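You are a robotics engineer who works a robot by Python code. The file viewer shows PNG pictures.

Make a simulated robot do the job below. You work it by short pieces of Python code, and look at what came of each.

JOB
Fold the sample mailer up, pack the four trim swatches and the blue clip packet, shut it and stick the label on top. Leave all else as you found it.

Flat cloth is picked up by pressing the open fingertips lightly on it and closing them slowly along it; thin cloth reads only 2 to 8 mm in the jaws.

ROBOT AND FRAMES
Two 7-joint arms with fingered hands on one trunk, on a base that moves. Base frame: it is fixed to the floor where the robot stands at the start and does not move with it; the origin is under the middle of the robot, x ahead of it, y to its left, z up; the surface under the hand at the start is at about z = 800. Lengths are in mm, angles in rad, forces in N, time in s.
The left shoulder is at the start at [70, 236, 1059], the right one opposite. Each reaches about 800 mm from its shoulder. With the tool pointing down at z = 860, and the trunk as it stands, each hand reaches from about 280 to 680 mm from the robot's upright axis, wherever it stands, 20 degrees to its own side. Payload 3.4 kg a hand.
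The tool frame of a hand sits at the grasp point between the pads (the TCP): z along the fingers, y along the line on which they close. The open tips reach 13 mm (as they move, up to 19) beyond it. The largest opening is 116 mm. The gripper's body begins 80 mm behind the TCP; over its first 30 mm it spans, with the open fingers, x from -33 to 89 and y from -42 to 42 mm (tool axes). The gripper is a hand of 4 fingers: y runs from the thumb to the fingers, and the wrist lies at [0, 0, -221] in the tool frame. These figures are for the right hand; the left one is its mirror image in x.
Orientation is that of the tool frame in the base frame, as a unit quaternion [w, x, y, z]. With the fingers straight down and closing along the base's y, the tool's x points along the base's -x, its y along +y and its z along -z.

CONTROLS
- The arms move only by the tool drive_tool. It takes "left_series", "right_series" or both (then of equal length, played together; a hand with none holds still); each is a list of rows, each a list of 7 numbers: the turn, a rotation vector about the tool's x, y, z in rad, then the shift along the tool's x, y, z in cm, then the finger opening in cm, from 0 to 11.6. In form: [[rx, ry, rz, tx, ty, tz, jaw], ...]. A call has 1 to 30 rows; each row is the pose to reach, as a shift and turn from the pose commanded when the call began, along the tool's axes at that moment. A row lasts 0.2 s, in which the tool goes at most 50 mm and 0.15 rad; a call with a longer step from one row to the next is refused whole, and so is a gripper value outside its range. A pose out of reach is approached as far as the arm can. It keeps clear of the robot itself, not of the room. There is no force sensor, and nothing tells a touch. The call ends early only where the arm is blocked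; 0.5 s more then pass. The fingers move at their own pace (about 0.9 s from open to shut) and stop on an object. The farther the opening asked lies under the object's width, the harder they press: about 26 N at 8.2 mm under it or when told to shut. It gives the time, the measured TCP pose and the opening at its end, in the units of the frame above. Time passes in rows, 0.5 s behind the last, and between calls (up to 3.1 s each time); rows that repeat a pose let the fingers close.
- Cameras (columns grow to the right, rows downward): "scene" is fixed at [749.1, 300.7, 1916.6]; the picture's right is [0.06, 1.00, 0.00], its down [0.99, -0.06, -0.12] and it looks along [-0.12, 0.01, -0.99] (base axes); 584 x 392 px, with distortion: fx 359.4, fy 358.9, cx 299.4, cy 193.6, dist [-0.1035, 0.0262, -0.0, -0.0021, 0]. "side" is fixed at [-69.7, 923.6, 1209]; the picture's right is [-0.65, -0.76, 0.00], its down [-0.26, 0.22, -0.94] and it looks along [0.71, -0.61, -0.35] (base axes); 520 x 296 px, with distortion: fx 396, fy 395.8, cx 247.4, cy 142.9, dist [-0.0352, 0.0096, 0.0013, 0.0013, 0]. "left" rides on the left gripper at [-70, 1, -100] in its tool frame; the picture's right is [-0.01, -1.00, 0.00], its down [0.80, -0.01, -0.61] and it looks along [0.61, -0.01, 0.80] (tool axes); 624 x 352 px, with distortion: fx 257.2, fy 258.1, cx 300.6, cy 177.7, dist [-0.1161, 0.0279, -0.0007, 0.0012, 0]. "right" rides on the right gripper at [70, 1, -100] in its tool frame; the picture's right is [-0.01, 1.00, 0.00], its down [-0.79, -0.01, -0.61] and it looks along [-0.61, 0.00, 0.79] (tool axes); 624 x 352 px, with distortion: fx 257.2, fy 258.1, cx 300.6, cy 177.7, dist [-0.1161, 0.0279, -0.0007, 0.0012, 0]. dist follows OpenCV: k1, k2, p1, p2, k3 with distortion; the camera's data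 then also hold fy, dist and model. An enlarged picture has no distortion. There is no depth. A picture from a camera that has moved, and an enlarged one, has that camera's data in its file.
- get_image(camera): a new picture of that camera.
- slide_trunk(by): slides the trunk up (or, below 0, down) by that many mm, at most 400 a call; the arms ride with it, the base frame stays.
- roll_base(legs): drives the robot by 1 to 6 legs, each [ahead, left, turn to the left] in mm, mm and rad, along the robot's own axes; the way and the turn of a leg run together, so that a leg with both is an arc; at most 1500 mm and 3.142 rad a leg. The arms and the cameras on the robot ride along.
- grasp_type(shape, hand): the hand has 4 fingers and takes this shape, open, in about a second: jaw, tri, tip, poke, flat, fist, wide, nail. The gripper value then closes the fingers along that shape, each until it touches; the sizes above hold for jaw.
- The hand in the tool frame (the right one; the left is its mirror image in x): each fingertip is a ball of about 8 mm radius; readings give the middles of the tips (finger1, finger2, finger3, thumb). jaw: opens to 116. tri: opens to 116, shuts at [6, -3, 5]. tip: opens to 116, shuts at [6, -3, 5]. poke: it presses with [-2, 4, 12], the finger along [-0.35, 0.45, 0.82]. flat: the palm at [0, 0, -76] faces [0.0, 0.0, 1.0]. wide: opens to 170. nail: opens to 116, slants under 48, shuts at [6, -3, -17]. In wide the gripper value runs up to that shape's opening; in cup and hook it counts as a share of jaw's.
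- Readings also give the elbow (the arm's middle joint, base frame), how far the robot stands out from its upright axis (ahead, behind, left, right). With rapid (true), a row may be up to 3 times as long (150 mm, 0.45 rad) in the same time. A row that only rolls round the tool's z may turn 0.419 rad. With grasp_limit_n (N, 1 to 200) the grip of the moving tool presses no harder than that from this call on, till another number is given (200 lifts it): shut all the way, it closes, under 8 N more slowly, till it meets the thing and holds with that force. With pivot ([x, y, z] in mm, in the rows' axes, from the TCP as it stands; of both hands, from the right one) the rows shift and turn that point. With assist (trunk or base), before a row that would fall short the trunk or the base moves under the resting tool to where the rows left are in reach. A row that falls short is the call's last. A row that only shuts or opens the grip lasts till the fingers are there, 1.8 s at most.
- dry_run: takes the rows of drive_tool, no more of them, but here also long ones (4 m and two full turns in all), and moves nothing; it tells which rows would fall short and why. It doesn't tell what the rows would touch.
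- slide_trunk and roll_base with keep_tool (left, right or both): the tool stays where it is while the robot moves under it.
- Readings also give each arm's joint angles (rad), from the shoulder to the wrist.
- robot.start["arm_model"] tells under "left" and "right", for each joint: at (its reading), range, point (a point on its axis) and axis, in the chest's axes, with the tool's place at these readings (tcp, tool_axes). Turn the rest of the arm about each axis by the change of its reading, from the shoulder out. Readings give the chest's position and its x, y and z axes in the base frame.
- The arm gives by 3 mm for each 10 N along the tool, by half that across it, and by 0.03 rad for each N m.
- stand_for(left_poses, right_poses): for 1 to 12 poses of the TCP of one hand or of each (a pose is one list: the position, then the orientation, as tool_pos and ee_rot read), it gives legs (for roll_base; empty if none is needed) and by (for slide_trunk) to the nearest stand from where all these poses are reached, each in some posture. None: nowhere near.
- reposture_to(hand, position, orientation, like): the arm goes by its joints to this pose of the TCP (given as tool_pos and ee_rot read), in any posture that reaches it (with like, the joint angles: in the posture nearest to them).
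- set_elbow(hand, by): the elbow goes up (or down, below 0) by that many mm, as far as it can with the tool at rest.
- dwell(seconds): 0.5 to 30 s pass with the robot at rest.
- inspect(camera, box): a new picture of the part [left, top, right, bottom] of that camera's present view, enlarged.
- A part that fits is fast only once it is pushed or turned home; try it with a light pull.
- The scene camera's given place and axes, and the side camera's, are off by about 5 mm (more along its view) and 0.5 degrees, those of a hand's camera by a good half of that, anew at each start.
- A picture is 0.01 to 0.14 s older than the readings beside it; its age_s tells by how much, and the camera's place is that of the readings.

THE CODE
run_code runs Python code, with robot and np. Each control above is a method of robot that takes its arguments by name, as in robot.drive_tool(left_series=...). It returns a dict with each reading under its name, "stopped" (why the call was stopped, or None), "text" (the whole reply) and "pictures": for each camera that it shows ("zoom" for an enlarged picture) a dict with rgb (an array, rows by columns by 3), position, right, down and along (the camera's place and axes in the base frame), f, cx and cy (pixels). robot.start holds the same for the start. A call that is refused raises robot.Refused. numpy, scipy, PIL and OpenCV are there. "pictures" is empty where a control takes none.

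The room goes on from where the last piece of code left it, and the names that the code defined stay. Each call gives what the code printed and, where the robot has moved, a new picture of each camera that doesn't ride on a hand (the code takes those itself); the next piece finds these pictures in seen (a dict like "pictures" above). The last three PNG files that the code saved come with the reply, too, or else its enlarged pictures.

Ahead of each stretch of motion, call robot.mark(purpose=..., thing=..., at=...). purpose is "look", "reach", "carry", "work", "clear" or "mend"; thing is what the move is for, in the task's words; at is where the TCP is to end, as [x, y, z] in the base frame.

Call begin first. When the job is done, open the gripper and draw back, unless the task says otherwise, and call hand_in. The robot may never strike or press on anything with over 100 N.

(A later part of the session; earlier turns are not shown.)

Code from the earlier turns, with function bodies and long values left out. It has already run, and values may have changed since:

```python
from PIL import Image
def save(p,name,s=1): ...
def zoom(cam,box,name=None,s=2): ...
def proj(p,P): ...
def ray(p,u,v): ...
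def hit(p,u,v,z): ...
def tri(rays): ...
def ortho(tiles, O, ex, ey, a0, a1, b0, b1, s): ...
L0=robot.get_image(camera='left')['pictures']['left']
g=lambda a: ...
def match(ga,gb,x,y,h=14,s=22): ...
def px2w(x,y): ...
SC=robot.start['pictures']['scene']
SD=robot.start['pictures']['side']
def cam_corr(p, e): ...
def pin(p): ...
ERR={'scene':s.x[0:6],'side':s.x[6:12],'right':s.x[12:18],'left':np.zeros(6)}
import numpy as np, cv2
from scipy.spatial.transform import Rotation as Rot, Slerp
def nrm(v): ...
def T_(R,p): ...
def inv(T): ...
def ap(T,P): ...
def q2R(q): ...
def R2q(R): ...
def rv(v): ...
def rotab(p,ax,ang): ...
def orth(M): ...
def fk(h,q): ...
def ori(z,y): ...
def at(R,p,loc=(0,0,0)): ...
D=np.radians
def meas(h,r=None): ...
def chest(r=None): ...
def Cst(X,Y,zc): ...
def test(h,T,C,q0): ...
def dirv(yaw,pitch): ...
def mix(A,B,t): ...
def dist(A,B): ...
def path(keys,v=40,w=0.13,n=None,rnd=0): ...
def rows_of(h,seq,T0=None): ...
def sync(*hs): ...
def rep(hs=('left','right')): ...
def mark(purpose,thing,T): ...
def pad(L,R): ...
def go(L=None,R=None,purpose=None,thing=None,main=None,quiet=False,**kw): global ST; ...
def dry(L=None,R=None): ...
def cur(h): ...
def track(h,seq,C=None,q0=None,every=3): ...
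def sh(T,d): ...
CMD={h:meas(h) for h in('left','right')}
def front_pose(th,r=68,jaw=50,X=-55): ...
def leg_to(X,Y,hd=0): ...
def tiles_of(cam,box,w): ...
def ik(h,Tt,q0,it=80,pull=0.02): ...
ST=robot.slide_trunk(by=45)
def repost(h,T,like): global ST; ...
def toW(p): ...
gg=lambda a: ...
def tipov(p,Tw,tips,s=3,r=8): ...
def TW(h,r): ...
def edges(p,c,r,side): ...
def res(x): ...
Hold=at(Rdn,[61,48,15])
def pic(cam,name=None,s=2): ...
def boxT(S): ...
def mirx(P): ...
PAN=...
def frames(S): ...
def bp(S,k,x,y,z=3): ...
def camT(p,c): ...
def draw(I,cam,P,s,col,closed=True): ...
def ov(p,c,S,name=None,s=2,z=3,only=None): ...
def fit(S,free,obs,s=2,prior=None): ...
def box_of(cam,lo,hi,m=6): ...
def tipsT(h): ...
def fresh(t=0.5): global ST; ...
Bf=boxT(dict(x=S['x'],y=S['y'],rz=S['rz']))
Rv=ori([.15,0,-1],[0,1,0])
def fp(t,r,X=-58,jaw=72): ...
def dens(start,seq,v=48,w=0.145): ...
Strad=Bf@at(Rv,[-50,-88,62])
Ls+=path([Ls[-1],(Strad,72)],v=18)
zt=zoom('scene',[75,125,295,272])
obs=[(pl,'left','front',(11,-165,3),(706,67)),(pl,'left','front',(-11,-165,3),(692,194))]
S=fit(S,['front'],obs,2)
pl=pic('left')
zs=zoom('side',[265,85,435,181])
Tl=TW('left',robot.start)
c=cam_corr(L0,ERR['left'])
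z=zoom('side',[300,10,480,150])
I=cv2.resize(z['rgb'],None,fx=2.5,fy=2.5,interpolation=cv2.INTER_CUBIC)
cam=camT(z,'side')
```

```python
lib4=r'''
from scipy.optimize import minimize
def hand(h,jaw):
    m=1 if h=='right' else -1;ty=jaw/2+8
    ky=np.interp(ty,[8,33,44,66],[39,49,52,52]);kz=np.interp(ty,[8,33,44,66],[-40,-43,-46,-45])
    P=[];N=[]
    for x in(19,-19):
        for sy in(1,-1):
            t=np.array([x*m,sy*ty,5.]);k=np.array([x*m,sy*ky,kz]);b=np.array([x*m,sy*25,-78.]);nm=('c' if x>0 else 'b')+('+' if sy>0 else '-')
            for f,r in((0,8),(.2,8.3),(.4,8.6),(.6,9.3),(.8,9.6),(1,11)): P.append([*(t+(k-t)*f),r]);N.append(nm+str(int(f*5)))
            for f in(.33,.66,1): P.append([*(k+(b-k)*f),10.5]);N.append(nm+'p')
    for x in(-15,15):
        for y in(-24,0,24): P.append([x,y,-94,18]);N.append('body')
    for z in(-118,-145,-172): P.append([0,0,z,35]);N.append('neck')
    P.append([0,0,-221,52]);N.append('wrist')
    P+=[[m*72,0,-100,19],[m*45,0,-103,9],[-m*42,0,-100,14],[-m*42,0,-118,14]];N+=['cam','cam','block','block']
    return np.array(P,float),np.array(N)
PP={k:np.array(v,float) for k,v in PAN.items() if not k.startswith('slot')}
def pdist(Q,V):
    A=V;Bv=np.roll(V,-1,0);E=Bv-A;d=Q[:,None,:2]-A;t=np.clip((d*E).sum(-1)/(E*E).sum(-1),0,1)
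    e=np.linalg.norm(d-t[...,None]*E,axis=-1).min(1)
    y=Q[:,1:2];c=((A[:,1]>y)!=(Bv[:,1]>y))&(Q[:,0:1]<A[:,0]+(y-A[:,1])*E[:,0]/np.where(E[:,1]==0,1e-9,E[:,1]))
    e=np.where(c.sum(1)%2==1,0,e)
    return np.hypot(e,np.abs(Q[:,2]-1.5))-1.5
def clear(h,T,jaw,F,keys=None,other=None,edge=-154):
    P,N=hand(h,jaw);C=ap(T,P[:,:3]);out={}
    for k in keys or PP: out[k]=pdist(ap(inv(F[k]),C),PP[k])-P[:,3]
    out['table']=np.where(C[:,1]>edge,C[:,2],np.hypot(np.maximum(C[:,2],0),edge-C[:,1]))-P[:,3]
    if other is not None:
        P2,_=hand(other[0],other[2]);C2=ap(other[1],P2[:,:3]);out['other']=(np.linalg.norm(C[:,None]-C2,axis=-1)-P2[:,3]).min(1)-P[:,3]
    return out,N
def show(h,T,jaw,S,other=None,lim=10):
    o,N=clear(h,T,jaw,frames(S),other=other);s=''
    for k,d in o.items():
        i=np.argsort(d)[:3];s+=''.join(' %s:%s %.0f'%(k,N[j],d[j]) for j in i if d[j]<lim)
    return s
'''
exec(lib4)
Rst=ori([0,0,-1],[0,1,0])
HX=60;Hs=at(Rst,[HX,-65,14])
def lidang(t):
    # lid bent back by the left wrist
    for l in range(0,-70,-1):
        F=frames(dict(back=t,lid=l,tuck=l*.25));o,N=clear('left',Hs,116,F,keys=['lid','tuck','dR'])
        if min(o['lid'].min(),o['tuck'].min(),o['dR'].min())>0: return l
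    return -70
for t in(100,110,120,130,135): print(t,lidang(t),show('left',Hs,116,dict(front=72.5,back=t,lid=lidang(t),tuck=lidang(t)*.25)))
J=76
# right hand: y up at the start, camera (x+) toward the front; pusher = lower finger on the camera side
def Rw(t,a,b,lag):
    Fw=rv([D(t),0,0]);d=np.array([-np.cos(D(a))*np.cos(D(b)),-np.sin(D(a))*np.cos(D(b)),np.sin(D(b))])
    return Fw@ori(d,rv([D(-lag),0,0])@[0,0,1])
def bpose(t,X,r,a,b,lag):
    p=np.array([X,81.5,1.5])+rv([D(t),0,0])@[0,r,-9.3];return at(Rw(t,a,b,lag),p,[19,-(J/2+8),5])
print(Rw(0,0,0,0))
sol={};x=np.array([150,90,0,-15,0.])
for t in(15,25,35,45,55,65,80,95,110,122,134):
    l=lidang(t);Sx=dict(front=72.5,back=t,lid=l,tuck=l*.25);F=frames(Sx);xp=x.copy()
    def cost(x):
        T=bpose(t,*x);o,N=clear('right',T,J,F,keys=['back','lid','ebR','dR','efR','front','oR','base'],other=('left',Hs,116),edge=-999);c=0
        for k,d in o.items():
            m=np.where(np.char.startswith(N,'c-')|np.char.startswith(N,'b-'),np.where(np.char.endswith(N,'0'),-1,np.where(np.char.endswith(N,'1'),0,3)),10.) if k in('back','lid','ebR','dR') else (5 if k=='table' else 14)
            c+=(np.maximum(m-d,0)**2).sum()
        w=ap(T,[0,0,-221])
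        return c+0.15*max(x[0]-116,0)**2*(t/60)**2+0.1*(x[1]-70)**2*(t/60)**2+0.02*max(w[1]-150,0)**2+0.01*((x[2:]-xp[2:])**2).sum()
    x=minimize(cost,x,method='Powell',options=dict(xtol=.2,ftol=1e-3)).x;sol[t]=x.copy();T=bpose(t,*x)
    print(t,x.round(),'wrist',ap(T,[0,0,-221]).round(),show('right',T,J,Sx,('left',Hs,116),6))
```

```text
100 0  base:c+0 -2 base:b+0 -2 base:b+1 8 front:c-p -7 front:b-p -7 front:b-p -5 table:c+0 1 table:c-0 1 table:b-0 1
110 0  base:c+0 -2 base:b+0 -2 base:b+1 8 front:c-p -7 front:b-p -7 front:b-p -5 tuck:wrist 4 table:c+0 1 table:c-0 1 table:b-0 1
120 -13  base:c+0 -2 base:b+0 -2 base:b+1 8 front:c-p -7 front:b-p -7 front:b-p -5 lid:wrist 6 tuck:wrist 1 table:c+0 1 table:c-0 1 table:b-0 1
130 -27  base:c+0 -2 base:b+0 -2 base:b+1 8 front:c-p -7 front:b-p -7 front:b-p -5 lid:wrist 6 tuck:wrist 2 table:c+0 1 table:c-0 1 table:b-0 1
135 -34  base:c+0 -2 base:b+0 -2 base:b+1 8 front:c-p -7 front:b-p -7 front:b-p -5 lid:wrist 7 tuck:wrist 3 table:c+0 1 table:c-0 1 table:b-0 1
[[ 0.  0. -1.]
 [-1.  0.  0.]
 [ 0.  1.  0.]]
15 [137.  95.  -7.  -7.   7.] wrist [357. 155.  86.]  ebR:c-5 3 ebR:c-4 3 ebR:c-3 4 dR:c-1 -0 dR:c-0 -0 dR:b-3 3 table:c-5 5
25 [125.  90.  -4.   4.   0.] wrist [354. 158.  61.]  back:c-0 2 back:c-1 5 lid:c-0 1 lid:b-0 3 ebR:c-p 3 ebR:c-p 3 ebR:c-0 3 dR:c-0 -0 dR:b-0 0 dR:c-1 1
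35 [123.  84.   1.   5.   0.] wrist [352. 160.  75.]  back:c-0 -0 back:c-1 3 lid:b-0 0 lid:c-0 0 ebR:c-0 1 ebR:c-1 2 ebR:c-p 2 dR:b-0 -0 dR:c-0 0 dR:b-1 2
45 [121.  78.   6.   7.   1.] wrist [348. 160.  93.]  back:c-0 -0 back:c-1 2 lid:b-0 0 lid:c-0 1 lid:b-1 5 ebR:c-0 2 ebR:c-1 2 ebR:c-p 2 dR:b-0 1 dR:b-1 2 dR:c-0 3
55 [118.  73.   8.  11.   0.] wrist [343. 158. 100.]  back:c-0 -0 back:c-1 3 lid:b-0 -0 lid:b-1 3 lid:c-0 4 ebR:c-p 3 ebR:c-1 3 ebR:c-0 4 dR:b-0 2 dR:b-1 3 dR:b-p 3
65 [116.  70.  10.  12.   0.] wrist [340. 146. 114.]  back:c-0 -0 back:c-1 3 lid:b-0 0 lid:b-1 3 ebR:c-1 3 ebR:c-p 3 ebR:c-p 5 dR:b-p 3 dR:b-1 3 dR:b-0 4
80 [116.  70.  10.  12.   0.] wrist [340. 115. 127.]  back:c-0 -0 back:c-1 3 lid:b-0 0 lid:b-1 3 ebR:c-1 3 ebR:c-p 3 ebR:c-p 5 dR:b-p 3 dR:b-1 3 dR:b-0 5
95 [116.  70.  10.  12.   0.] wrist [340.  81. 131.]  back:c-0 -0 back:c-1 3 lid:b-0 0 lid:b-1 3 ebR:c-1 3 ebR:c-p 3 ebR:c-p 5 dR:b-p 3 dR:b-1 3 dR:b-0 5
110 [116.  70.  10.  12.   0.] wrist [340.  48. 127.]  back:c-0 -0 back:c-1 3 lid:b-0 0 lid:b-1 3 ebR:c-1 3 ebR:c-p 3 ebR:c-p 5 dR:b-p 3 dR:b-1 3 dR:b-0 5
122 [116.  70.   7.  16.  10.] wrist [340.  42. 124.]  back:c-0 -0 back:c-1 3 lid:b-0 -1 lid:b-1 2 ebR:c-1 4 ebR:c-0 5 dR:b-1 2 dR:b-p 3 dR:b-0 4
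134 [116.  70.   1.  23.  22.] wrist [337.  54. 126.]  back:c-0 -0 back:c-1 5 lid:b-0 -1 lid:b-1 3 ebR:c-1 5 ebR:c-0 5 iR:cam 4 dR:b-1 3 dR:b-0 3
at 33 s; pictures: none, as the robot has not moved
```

```python
Bn=boxT(dict(x=-5,y=-50,rz=-12))
Pin=Bf@at(Rst,[50,-98.6,61])
Rent=Bn@bpose(20,140,95,-5,-5,5);Rpre=Bn@bpose(20,228,95,-5,-5,5);print(Rpre.round(2))
Rmid=at(mix(Hold,Rpre,.6)[:3,:3],[250,-50,150])
Rs=path([cur('right'),(sh(Hold,[8,0,45]),76,25),(at(mix(Hold,Rpre,.2)[:3,:3],[130,35,120]),76),(Rmid,76)],v=40,rnd=.7)
Ls=[cur('left')]*4+path([cur('left'),(Pin,72)],n=len(Rs)-4)
for (a,j),(b,k) in zip(Rs,Ls): print(a[:3,3].round(),show('right',a,j,S,('left',b,k),15),'|',show('left',b,k,S,None,6))
dry(L=Ls,R=Rs)
C=Cst(0,-420,1192)
q=track('right',[(Rpre,J),(Rent,J)]+[(Bn@bpose(t,*sol[t]),J) for t in sol],C,[.9,.5,-.9,.9,-1,1.2,1.5],1)
track('left',[(Pin,0),(Bn@Hs,0)],C,None,1)
```

```text
[[ -0.29  -0.13  -0.95 258.53]
 [ -0.92  -0.23   0.32  78.14]
 [ -0.26   0.96  -0.05  74.79]
 [  0.     0.     0.     1.  ]]
[64. 48. 29.]  base:c+0 13 base:c-0 13 base:b-0 13 | 
[69. 48. 52.]  | 
[85. 45. 75.]  | 
[108.  40.  99.]  | 
[132.  31. 117.]  | 
[156.  17. 126.]  | 
[179.   0. 132.]  | 
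[203. -17. 138.]  | 
[226. -33. 144.]  | 
[250. -50. 150.]  | 
every row is in reach
left fingertips at the last pose, as now bent (base frame): [[574.0, -129.0, 858.0], [572.0, -91.0, 858.0], [483.0, -97.0, 858.0], [486.0, -135.0, 859.0]]
right fingertips at the last pose, as now bent (base frame): [[581.0, -294.0, 980.0], [618.0, -291.0, 988.0], [638.0, -347.0, 918.0], [601.0, -350.0, 910.0]]
  0 [ 0.33  0.83 -0.53  1.07 -0.55  1.3   0.93] 0.0 0.0 elbow [ 430. -266.  214.] wrist [468.   8.  86.]
  1 [ 0.35  0.73 -0.6   1.21 -0.61  1.09  0.98] 0.0 0.0 elbow [ 409. -256.  198.] wrist [382.  27.  86.]
  2 [ 0.37  0.74 -0.64  1.22 -0.62  1.02  1.11] 0.0 0.0 elbow [ 409. -254.  200.] wrist [376.  27.  86.]
  3 [ 0.37  0.64 -0.57  1.09 -0.58  1.27  0.74] 0.0 0.0 elbow [ 387. -247.  185.] wrist [374.  31.  61.]
  4 [ 0.37  0.67 -0.58  1.15 -0.61  1.32  0.61] 0.0 0.0 elbow [ 394. -248.  190.] wrist [373.  34.  75.]
  5 [ 0.37  0.71 -0.6   1.23 -0.66  1.34  0.51] 0.0 0.0 elbow [ 403. -251.  196.] wrist [369.  34.  93.]
  6 [ 0.37  0.73 -0.61  1.27 -0.69  1.38  0.36] 0.0 0.0 elbow [ 407. -252.  198.] wrist [363.  33. 100.]
  7 [ 0.33  0.78 -0.61  1.39 -0.73  1.33  0.24] 0.0 0.0 elbow [ 418. -263.  204.] wrist [358.  22. 114.]
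  8 [ 0.21  0.87 -0.56  1.58 -0.77  1.21  0.03] 0.0 0.0 elbow [ 436. -289.  211.] wrist [351.  -8. 127.]
  9 [ 0.07  0.93 -0.5   1.73 -0.82  1.09 -0.2 ] 0.0 0.0 elbow [ 448. -315.  218.] wrist [344. -41. 131.]
  10 [-0.08  0.96 -0.45  1.84 -0.86  0.98 -0.46] 0.0 0.0 elbow [ 455. -339.  223.] wrist [337. -74. 127.]
  11 [-0.09  0.98 -0.46  1.85 -0.88  0.99 -0.51] 0.0 0.0 elbow [ 457. -341.  226.] wrist [336. -80. 124.]
  12 [-0.    0.99 -0.53  1.82 -0.91  1.09 -0.48] 0.0 0.0 elbow [ 458. -328.  228.] wrist [336. -67. 126.]
  0 [ 0.75  0.18 -1.19  1.86  0.81 -1.91  1.23] 0.0 0.0 elbow [-258. -157.  199.] wrist [ 26. -83. 282.]
  1 [ 0.75  0.19 -1.39  1.87  0.79 -1.77  1.31] 0.0 0.0 elbow [-260. -162.  194.] wrist [  40. -126.  235.]
at 33 s; pictures: scene, side
```

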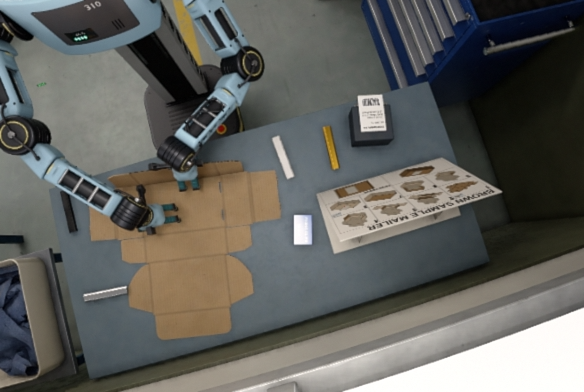

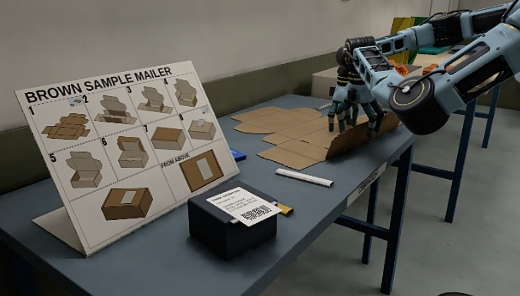

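```python
zb1=zoom('scene',[0,225,130,312],'a.png',2);zb2=zoom('side',[300,45,430,119],'b.png',2.5)
def overT(p,c,P,name,s=2):
    cam=camT(p,c);I=cv2.resize(p['rgb'],None,fx=s,fy=s,interpolation=cv2.INTER_CUBIC)
    for Q in P: draw(I,cam,Q,s,(255,255,0))
    Image.fromarray(I).save(name)
def rayT(p,c,uv,s=2): return ray(camT(p,c),(uv[0]+.5)/s-.5,(uv[1]+.5)/s-.5)
def hitT(p,c,uv,z,s=2):
    o,d=rayT(p,c,uv,s);return o+d*(z-o[2])/d[2]
for z in(0,50,100,150): print(hitT(SC,'scene',(45,259),z,1).round(),hitT(SC,'scene',(58,247),z,1).round())
```

```text
[469.  65.   0.] [418.  39.   0.]
[433.  72.  50.] [384.  47.  50.]
[397.  79. 100.] [351.  56. 100.]
[361.  86. 150.] [317.  64. 150.]
at 33 s; pictures: a.png, b.png
```

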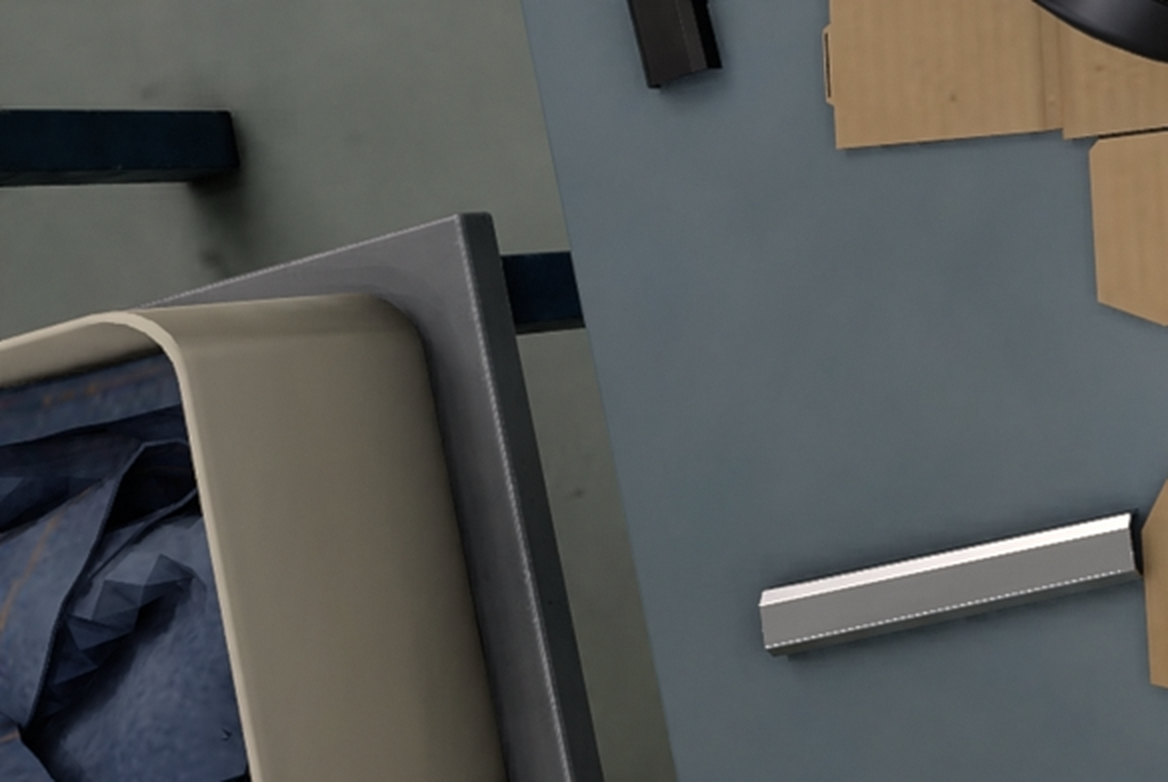

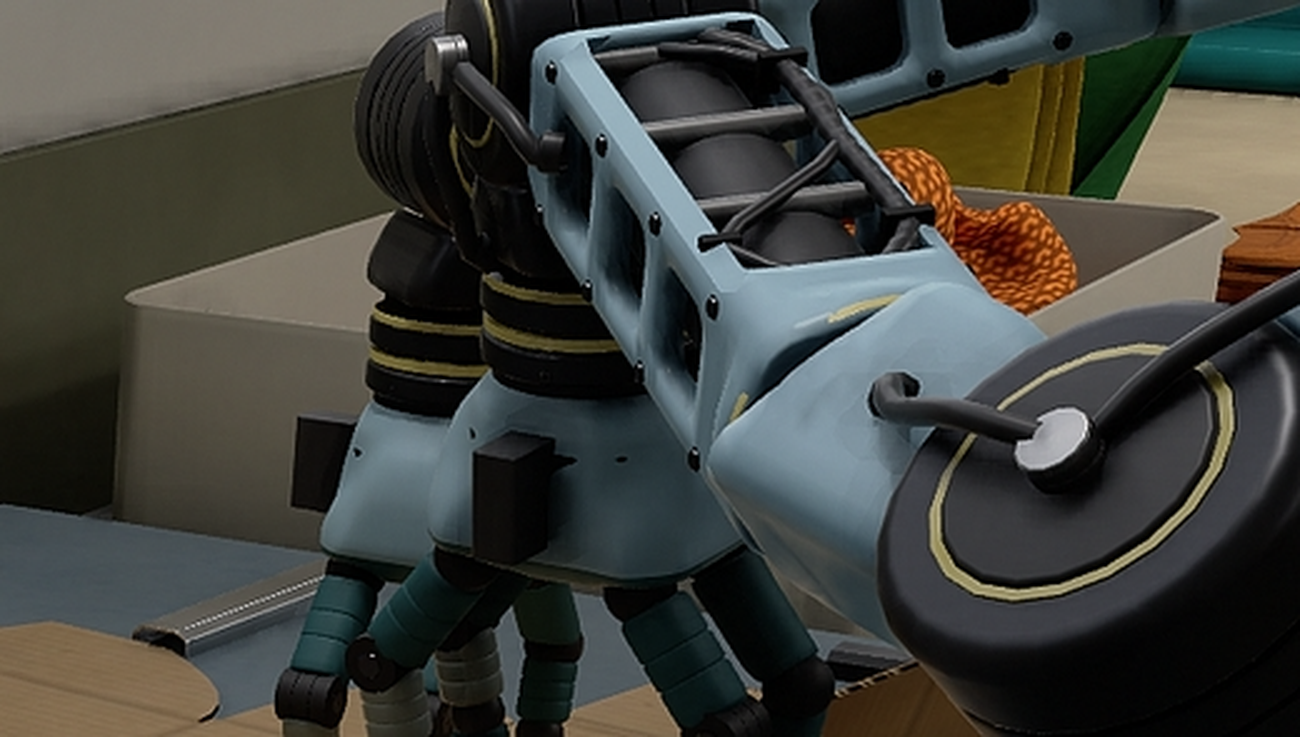

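```python
for z in(50,80,110,140):
    p=hitT(zb1,'scene',(165,335),z);print(p.round(),proj(camT(SD,'side'),p).round())
go(L=Ls,R=Rs,purpose='reach',thing='sample mailer front wall')
mark('reach','sample mailer back wall',sh(CMD['right'],[-7,100,0]))
ST=robot.roll_base(legs=[leg_to(0,-420)],keep_tool='left');print(ST['stopped'],chest()[:3,3]);rep();sync('left','right')
pl=pic('left');zs=zoom('side',[265,85,435,181])
ov(pl,'left',S,'a.png');ov(zs,'side',S,'b.png',2.5)
```

```text
[528.  55.  50.] [387.  90.]
[503.  60.  80.] [385.  84.]
[479.  65. 110.] [383.  77.]
[455.  69. 140.] [381.  70.]
t 36.0 rows 10
left at [ 26.5 -83.1  62. ] off [ 0.3 -0.6  1. ] 0.003 gap 72.0 q [ 0.81  0.08 -1.    1.52  0.74 -1.88  0.91] tips [[-19, 44, 5], [18, 46, 5], [18, -43, 5], [-20, -44, 4]]
right at [250.8 -52.5 149.2] off [ 0.8 -2.5 -0.8] 0.003 gap 76.2 q [ 1.02  1.4  -1.28  1.82 -0.83  0.87  1.58] tips [[19, 46, 6], [-19, 46, 5], [-19, -46, 4], [18, -46, 4]]
None [   0.17942346 -418.59347559  390.2       ]
left at [ 25.9 -82.2  62.8] off [-0.3  0.4  1.8] 0.005 gap 72.0 q [ 0.64  0.12 -1.09  1.87  0.68 -2.    1.14] tips [[-19, 44, 5], [18, 46, 5], [18, -43, 5], [-20, -44, 4]]
right at [237.9  51.4 149.2] off [-12.1 101.4  -0.8] 0.007 gap 76.2 q [ 1.02  1.4  -1.28  1.81 -0.83  0.87  1.58] tips [[19, 46, 6], [-19, 46, 5], [-19, -46, 4], [18, -46, 4]]
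at 39 s; pictures: scene, side, a.png, b.png
```

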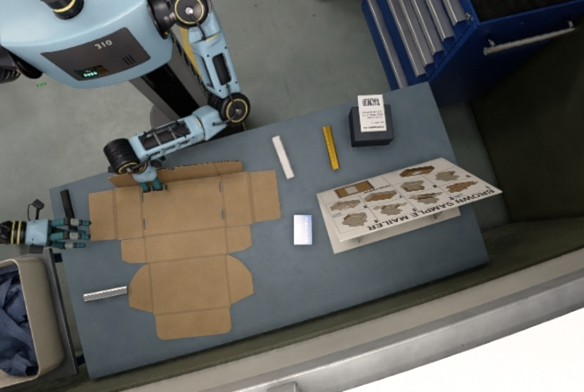

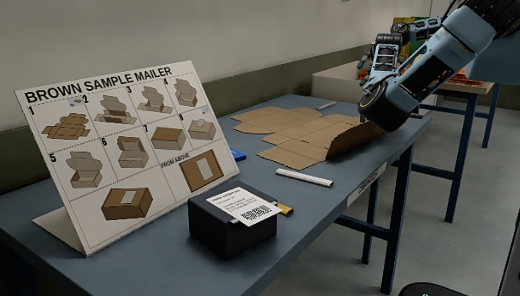

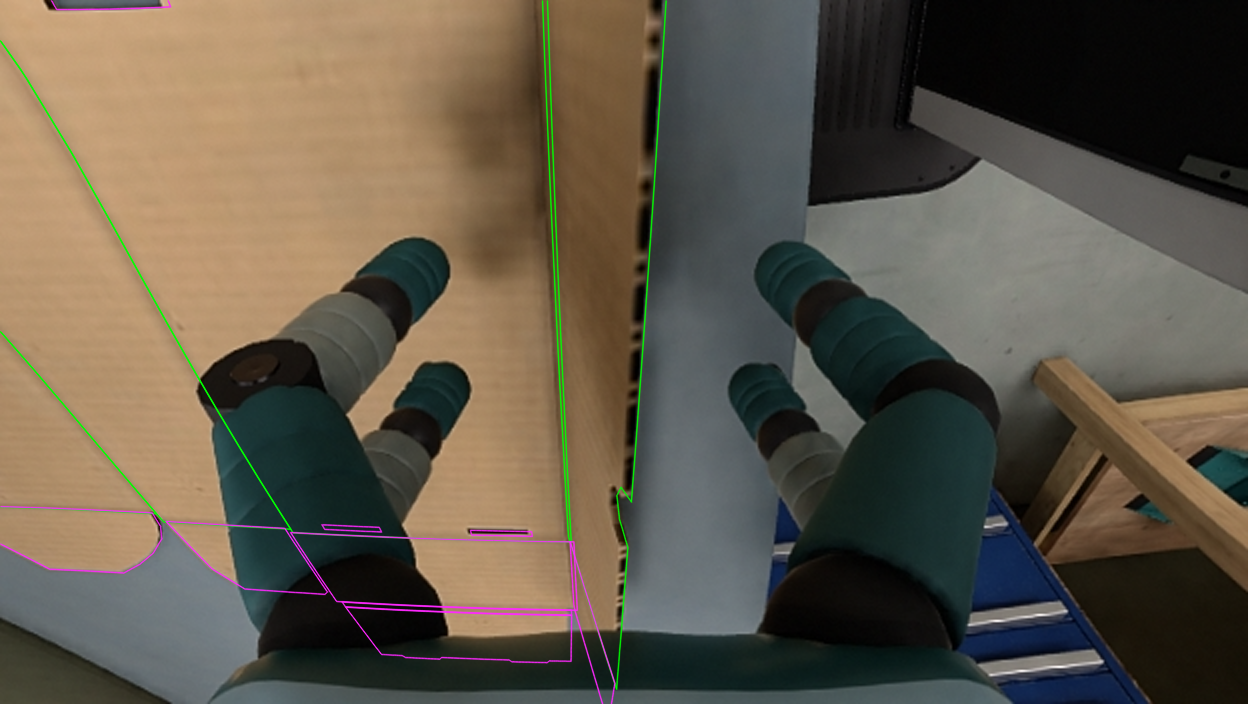

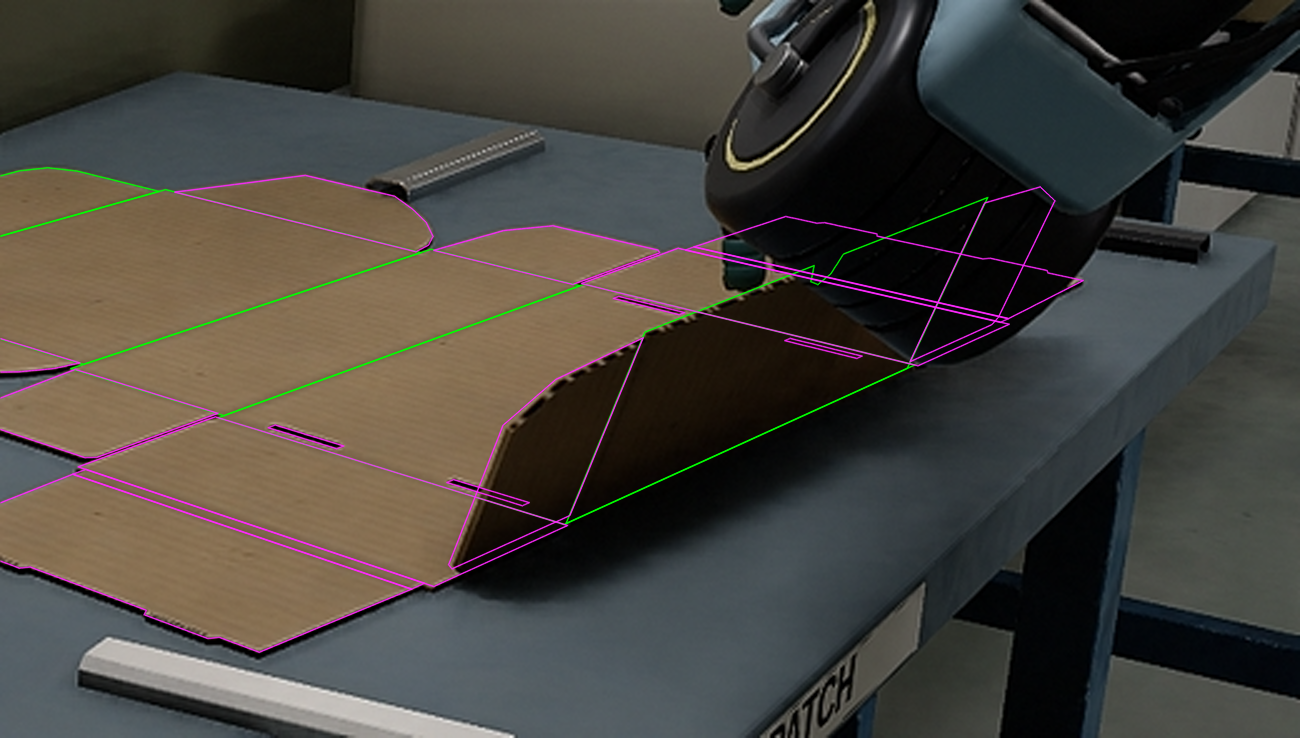

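```python
PinL=at(Rst,[50,-98.6,61])
go(L=[(Bf@PinL,36),(Bf@PinL,0),(Bf@PinL,0)],purpose='reach',thing='sample mailer front wall')
Tilt=T_(np.eye(3),[0,0,52])@rotab([50,-98.6,0],[0,1,0],D(-11))
LT=Bn@Tilt@PinL
Rpre=Bn@bpose(20,220,98,-5,-8,3)
Ls=path([cur('left'),(Bf@mix(np.eye(4),Tilt,.25)@PinL,0),(LT,0)],n=9,rnd=.8)
Rs=path([cur('right'),(sh(mix(CMD['right'],Rpre,.6),[25,22,20]),J),(Rpre,J)],n=11,rnd=1)
Ls,Rs=pad(Ls,Rs)
for (a,j),(b,k) in zip(Rs,Ls):
    F=frames(dict(front=72.5));Tb=b@inv(PinL);F={n:Tb@v for n,v in F.items()}
    o,N=clear('right',a,j,F,other=('left',b,k));print(a[:3,3].round(),ap(a,[0,0,-221]).round(),{n:(N[d.argmin()],round(d.min())) for n,d in o.items() if d.min()<20})
dry(L=Ls,R=Rs)
```

```text
t 42.2 rows 3
left at [ 26.5 -83.2  61.2] off [ 0.3 -0.7  0.2] 0.003 gap 0.0 q [ 0.66  0.13 -1.12  1.87  0.71 -1.98  1.17] tips [[-19, 7, 4], [19, 7, 4], [20, -6, 4], [-18, -4, 4]]
right at [238.1  51.  149.3] off [ 0.1 -0.3  0.1] 0.0 gap 76.2 q [ 1.02  1.4  -1.28  1.82 -0.83  0.87  1.58] tips [[19, 46, 6], [-19, 46, 5], [-19, -46, 4], [18, -46, 4]]
[243.  57. 146.] [416.   3. 271.] {}
[247.  64. 142.] [426.   6. 258.] {}
[252.  70. 138.] [436.  10. 245.] {}
[257.  76. 135.] [446.  14. 232.] {}
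[260.  80. 130.] [453.  16. 217.] {}
[262.  84. 124.] [458.  18. 200.] {}
[262.  86. 117.] [462.  18. 183.] {}
[261.  87. 108.] [463.  17. 163.] {}
[258.  86.  98.] [462.  15. 143.] {'iR': (np.str_('cam'), 19)}
[253.  84.  87.] [459.  12. 121.] {'iR': (np.str_('cam'), 19)}
[248.  82.  76.] [456.   8.  98.] {'table': (np.str_('c-5'), 15)}
every row is in reach
left fingertips at the last pose, as now bent (base frame): [[462.0, -134.0, 913.0], [462.0, -97.0, 905.0], [449.0, -97.0, 905.0], [450.0, -134.0, 913.0]]
right fingertips at the last pose, as now bent (base frame): [[707.0, -281.0, 916.0], [744.0, -284.0, 927.0], [770.0, -296.0, 840.0], [734.0, -293.0, 829.0]]
at 42 s; pictures: scene, side
```

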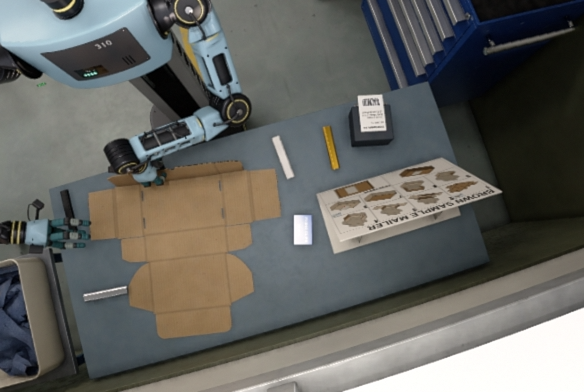

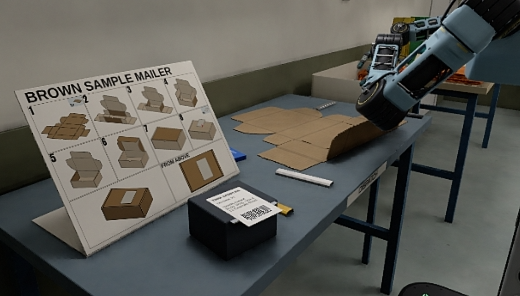

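```python
Ls=path([cur('left'),(Bf@mix(np.eye(4),Tilt,.25)@PinL,0),(LT,0)],n=8,rnd=.8)
go(L=Ls,purpose='work',thing='sample mailer')
def S_from(T,S):
    S=dict(S);e=Rot.from_matrix(T[:3,:3]).as_euler('xyz',degrees=True);S.update(x=T[0,3],y=T[1,3],z=T[2,3],rx=e[0],ry=e[1],rz=e[2]);return S
S=S_from(LT@inv(PinL),S)
zs=zoom('side',[240,85,440,198]);zt=zoom('scene',[60,110,310,278]);pr=pic('right')
ov(zs,'side',S,'a.png',2.5);ov(zt,'scene',S,'b.png',2.5);ov(pr,'right',S,'c.png')
```

```text
t 44.4 rows 8
left at [  12.5 -154.6  111.4] off [ 0.5 -0.2 -0.5] 0.011 gap 0.0 q [ 0.76  0.35 -1.19  2.27  0.99 -1.86  1.42] tips [[-19, 7, 4], [19, 7, 4], [20, -5, 4], [-18, -4, 4]]
right at [238.2  51.1 149.2] off [ 0.2 -0.3  0. ] 0.0 gap 76.2 q [ 1.02  1.4  -1.28  1.81 -0.83  0.87  1.58] tips [[19, 46, 6], [-19, 46, 5], [-19, -46, 4], [18, -46, 4]]
at 44 s; pictures: scene, side, a.png, b.png, c.png
```

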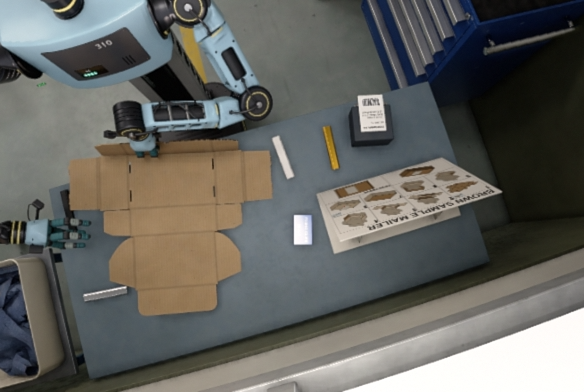

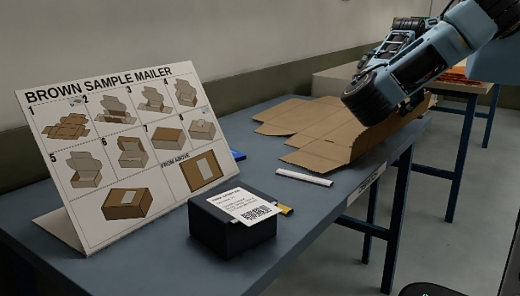

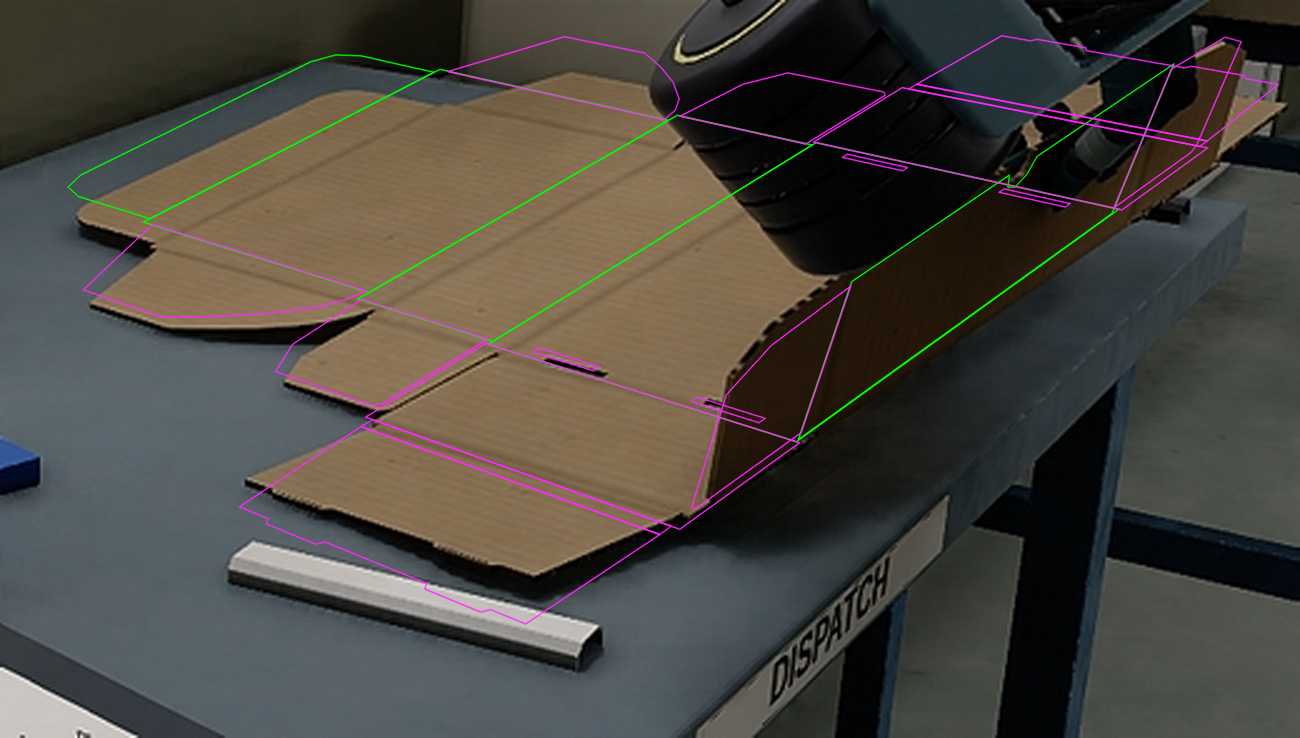

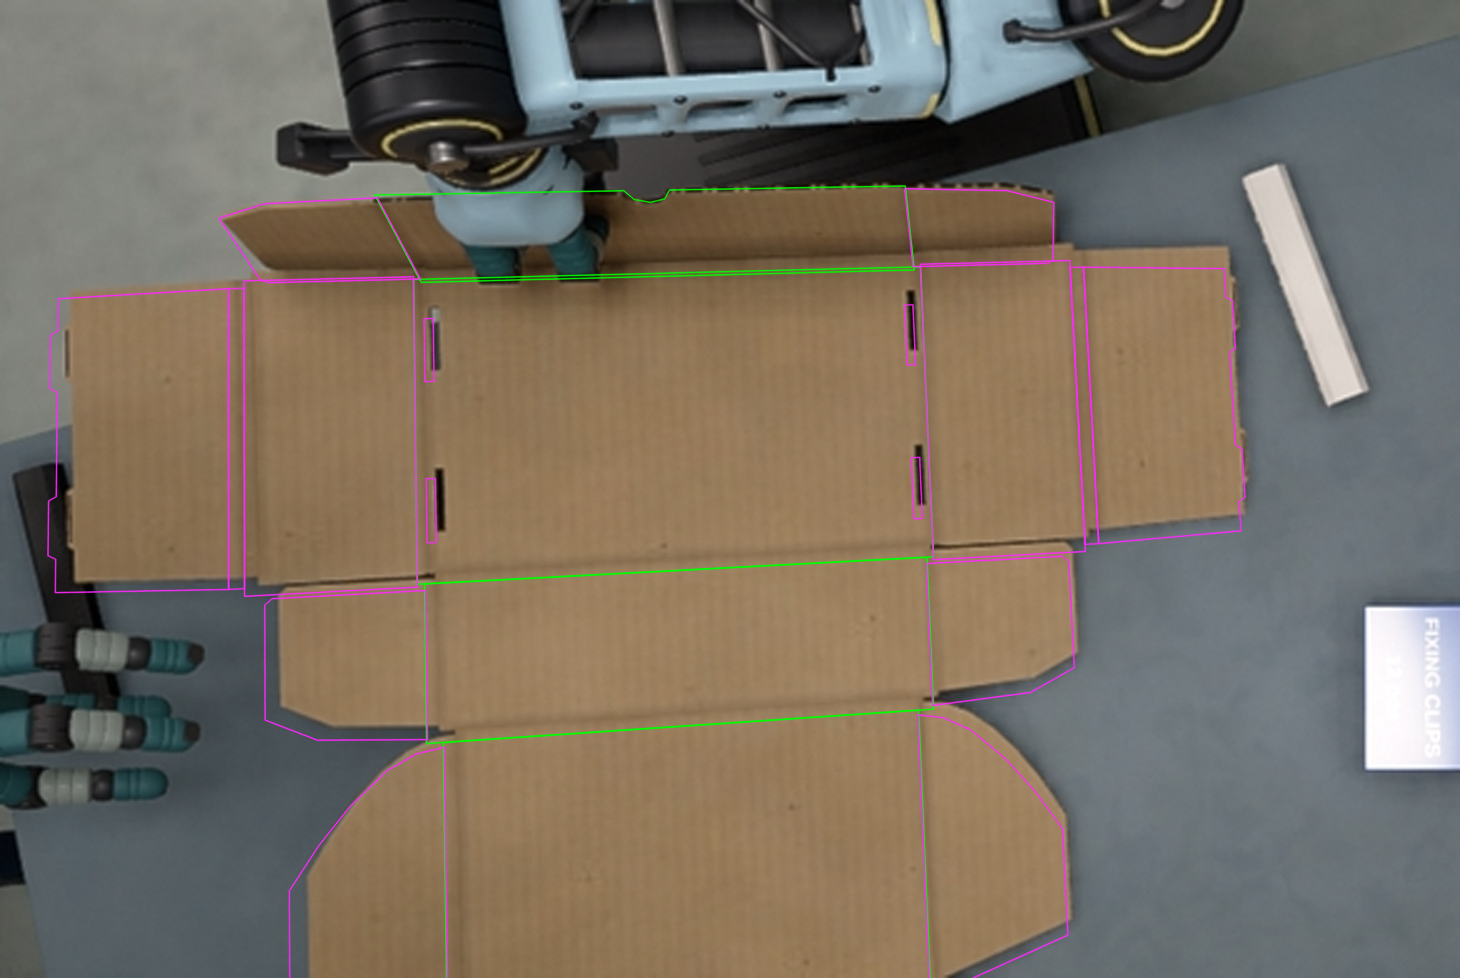

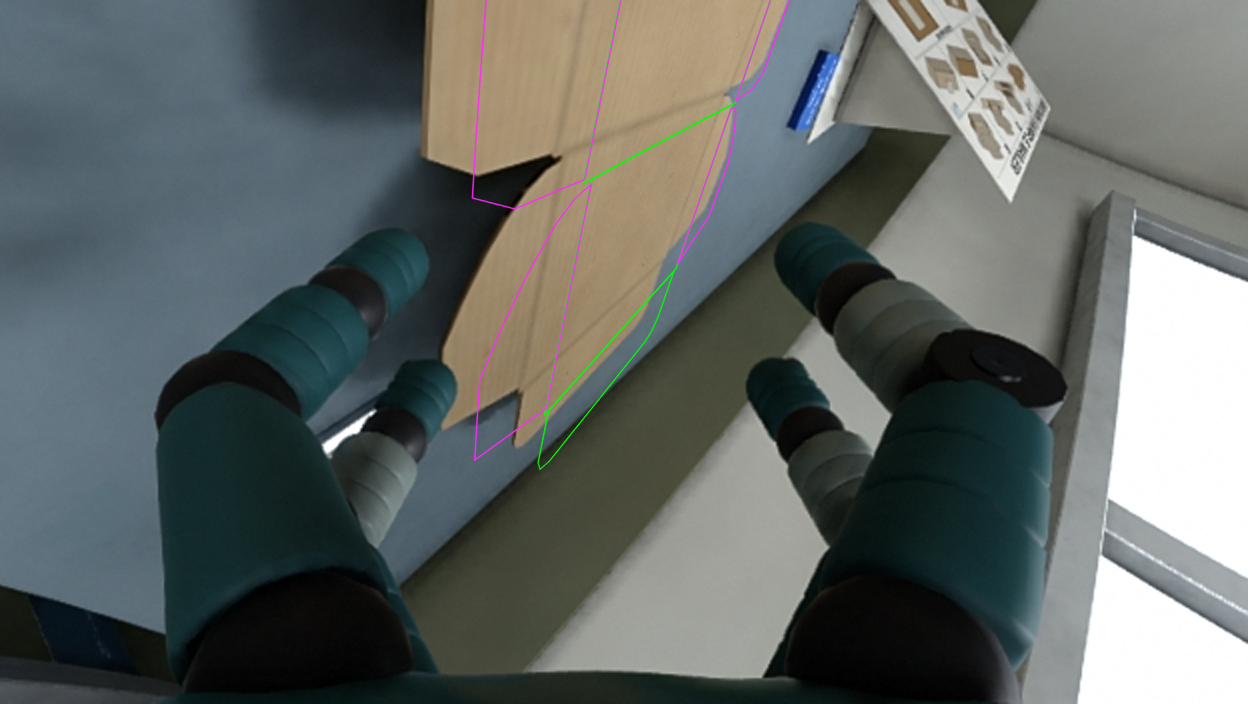

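```python
obs=[(zt,'scene','base',(-124,-60,3),(910,291)),(zt,'scene','base',(-124,60,3),(921,504)),(zt,'scene','base',(124,-60,3),(435,308)),(zt,'scene','base',(124,60,3),(442,531)),
(zt,'scene','iL',(-301.5,-76,3),(1228,247)),(zt,'scene','iL',(-301.5,76,3),(1243,514)),(zt,'scene','iR',(301.5,76,3),(76,581)),(zt,'scene','ebR',(204.5,147,3),(281,706)),(zt,'scene','dR',(193.5,234,3),(308,877)),
(zs,'side','base',(-124,60,3),(546,360)),(zs,'side','iL',(-301.5,76,3),(246,481)),(zs,'side','iL',(-301.5,-76,3),(533,574)),(zs,'side','dR',(193.5,291,3),(573,73)),(zs,'side','lid',(120,323.5,3),(444,105)),(zs,'side','lid',(-120,323.5,3),(152,240)),(zs,'side','iR',(301.5,-76,3),(1284,102)),
(pr,'right','ebR',(204.5,147,3),(535,197)),(pr,'right','back',(128,164.5,3),(700,196)),(pr,'right','dR',(193.5,291,3),(560,535))]
S=fit(S,['x','y','z','rx','ry','rz','back','lid','oL','oR'],obs,2.5)
for k,p in(('ebR',(204.5,147)),('ebR',(204.5,88)),('dR',(147,177)),('dR',(180,213)),('back',(116,150))): print(k,bp(S,k,*p,0).round(1))
```

```text
{'x': -6.3, 'y': -56.6, 'z': 37.6, 'rx': -3.7, 'ry': -8.5, 'rz': -11.9, 'back': 3.8, 'lid': -1.5, 'oL': 3.8, 'oR': 1.6} res [-1. -0. -1.  2. -0.  1.  1.  2. -0. -1.  1.  1. -0.  3.  1.  2. -0. -2. -0.  0. -1.  0.  2. -0. -2.  0.  3. -3. -2. -0.  2.  0.  4. -2. -2. -1. -3. -0.]
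ebR [222.6  45.3  62.7]
ebR [210.5 -12.4  62.6]
dR [173.2  86.3  54. ]
dR [212.7 114.8  58. ]
back [137.6  66.3  49.7]
at 44 s; pictures: none, as the robot has not moved
```

```python
Bn=boxT(dict(x=-5,y=-55,rz=-12))
def lowp(X,Y,z,pitch,a): return Bn@at(ori([-np.cos(D(pitch))*np.cos(D(a)),-np.sin(D(a))*np.cos(D(pitch)),-np.sin(D(pitch))],[0,0,1]),[X,Y,z],[19,-(J/2+8),5])
Rent=Bn@bpose(19,140,95,-5,-6,8)
keys=[cur('right'),(lowp(218,172,70,27,-4),J),(lowp(208,178,27,18,-4),J),(lowp(175,177,24,11,-5),J),(Rent,J)]
Rs=path(keys,v=22,rnd=.8)
for a,j in Rs: print(a[:3,3].round(),ap(a,[0,0,-221]).round(),show('right',a,j,S,None,12))
print(Rent.round(2))
dry(R=Rs)
```

```text
[236.  66. 136.] [413.  14. 258.] 
[235.  80. 122.] [419.  28. 232.] 
[233.  90. 106.] [425.  35. 202.] 
[232.  95.  87.] [430.  38. 167.] 
[224.  98.  74.] [427.  39. 138.] 
[207.  99.  71.] [415.  36. 115.] 
[190.  98.  71.] [398.  31. 101.]  iR:cam 12
[173.  95.  73.] [382.  25.  88.]  oR:cam 11 sR:cam 9 iR:cam 5 table:c-5 10
[[ -0.3   -0.13  -0.94 172.82]
 [ -0.93  -0.16   0.32  95.32]
 [ -0.19   0.98  -0.07  72.64]
 [  0.     0.     0.     1.  ]]
every row is in reach
right fingertips at the last pose, as now bent (base frame): [[708.0, -206.0, 916.0], [745.0, -209.0, 923.0], [762.0, -218.0, 833.0], [726.0, -214.0, 826.0]]
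at 44 s; pictures: scene, side
```

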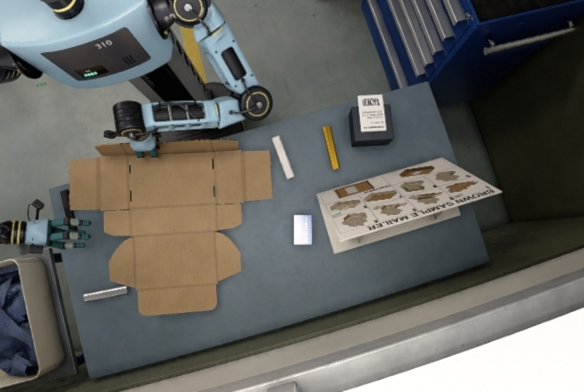

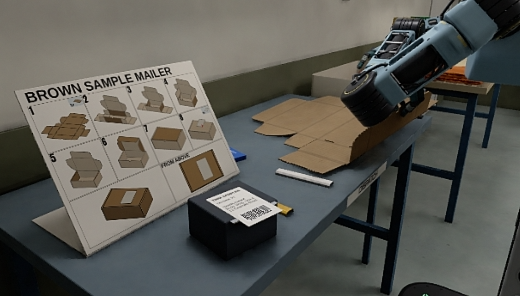

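```python
Rent=Bn@bpose(20,138,96,-2,-6,8)
keys=[cur('right'),(lowp(218,172,70,27,-3),J),(lowp(208,178,27,18,-2),J),(lowp(175,177,24,11,-2),J),(Rent,J)]
Rs=path(keys,v=22,rnd=.8)
go(R=Rs,purpose='reach',thing='sample mailer back wall')
Bl=boxT(dict(x=-5,y=-52,rz=-12))
Tilt2=T_(np.eye(3),[0,0,9])@rotab([50,-98.6,0],[0,1,0],D(-2.5))
Ls=path([cur('left'),(Bl@Tilt2@PinL,0)],n=4)
go(L=Ls,purpose='work',thing='sample mailer')
go(L=[(CMD['left'],60),(CMD['left'],116)],purpose='clear',thing='sample mailer front wall')
S=dict(S,x=-5,y=-55,z=8,rx=1,ry=-3,rz=-12,back=3,lid=0,oL=3,oR=0)
zs=zoom('side',[240,85,440,198]);zt=zoom('scene',[60,110,310,278]);pr=pic('right')
ov(zs,'side',S,'a.png',2.5);ov(zt,'scene',S,'b.png',2.5);ov(pr,'right',S,'c.png')
```

```text
t 46.6 rows 8
left at [  12.8 -155.1  111.7] off [ 0.8 -0.7 -0.2] 0.005 gap 0.0 q [ 0.75  0.35 -1.18  2.27  1.   -1.86  1.41] tips [[-19, 7, 4], [19, 7, 4], [18, -5, 5], [-18, -4, 4]]
right at [170.   95.6  75.3] off [ 0.5 -0.2  0.5] 0.004 gap 76.2 q [ 0.62  0.9  -1.09  1.22 -0.25  1.03  0.87] tips [[19, 46, 6], [-19, 46, 5], [-19, -46, 4], [18, -46, 4]]
t 47.9 rows 4
left at [  20.3 -157.9   69.8] off [-0.5  0.4 -0.1] 0.004 gap 0.0 q [ 0.88  0.28 -1.42  2.14  0.96 -1.81  1.5 ] tips [[-19, 7, 4], [19, 7, 4], [18, -5, 5], [-18, -4, 4]]
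right at [169.8  95.7  75.4] off [ 0.2 -0.1  0.6] 0.005 gap 76.3 q [ 0.62  0.89 -1.09  1.22 -0.25  1.03  0.87] tips [[19, 46, 6], [-19, 46, 5], [-19, -47, 5], [18, -46, 4]]
t 49.9 rows 2
left at [  20.1 -158.    69.7] off [-0.7  0.2 -0.2] 0.004 gap 115.8 q [ 0.88  0.28 -1.42  2.14  0.96 -1.81  1.5 ] tips [[-19, 66, 6], [19, 66, 5], [20, -66, 5], [-19, -66, 5]]
right at [169.7  95.6  75.3] off [ 0.2 -0.2  0.5] 0.005 gap 75.5 q [ 0.62  0.89 -1.09  1.22 -0.25  1.03  0.87] tips [[19, 46, 6], [-19, 46, 5], [-18, -46, 3], [18, -46, 4]]
at 50 s; pictures: scene, side, a.png, b.png, c.png
```

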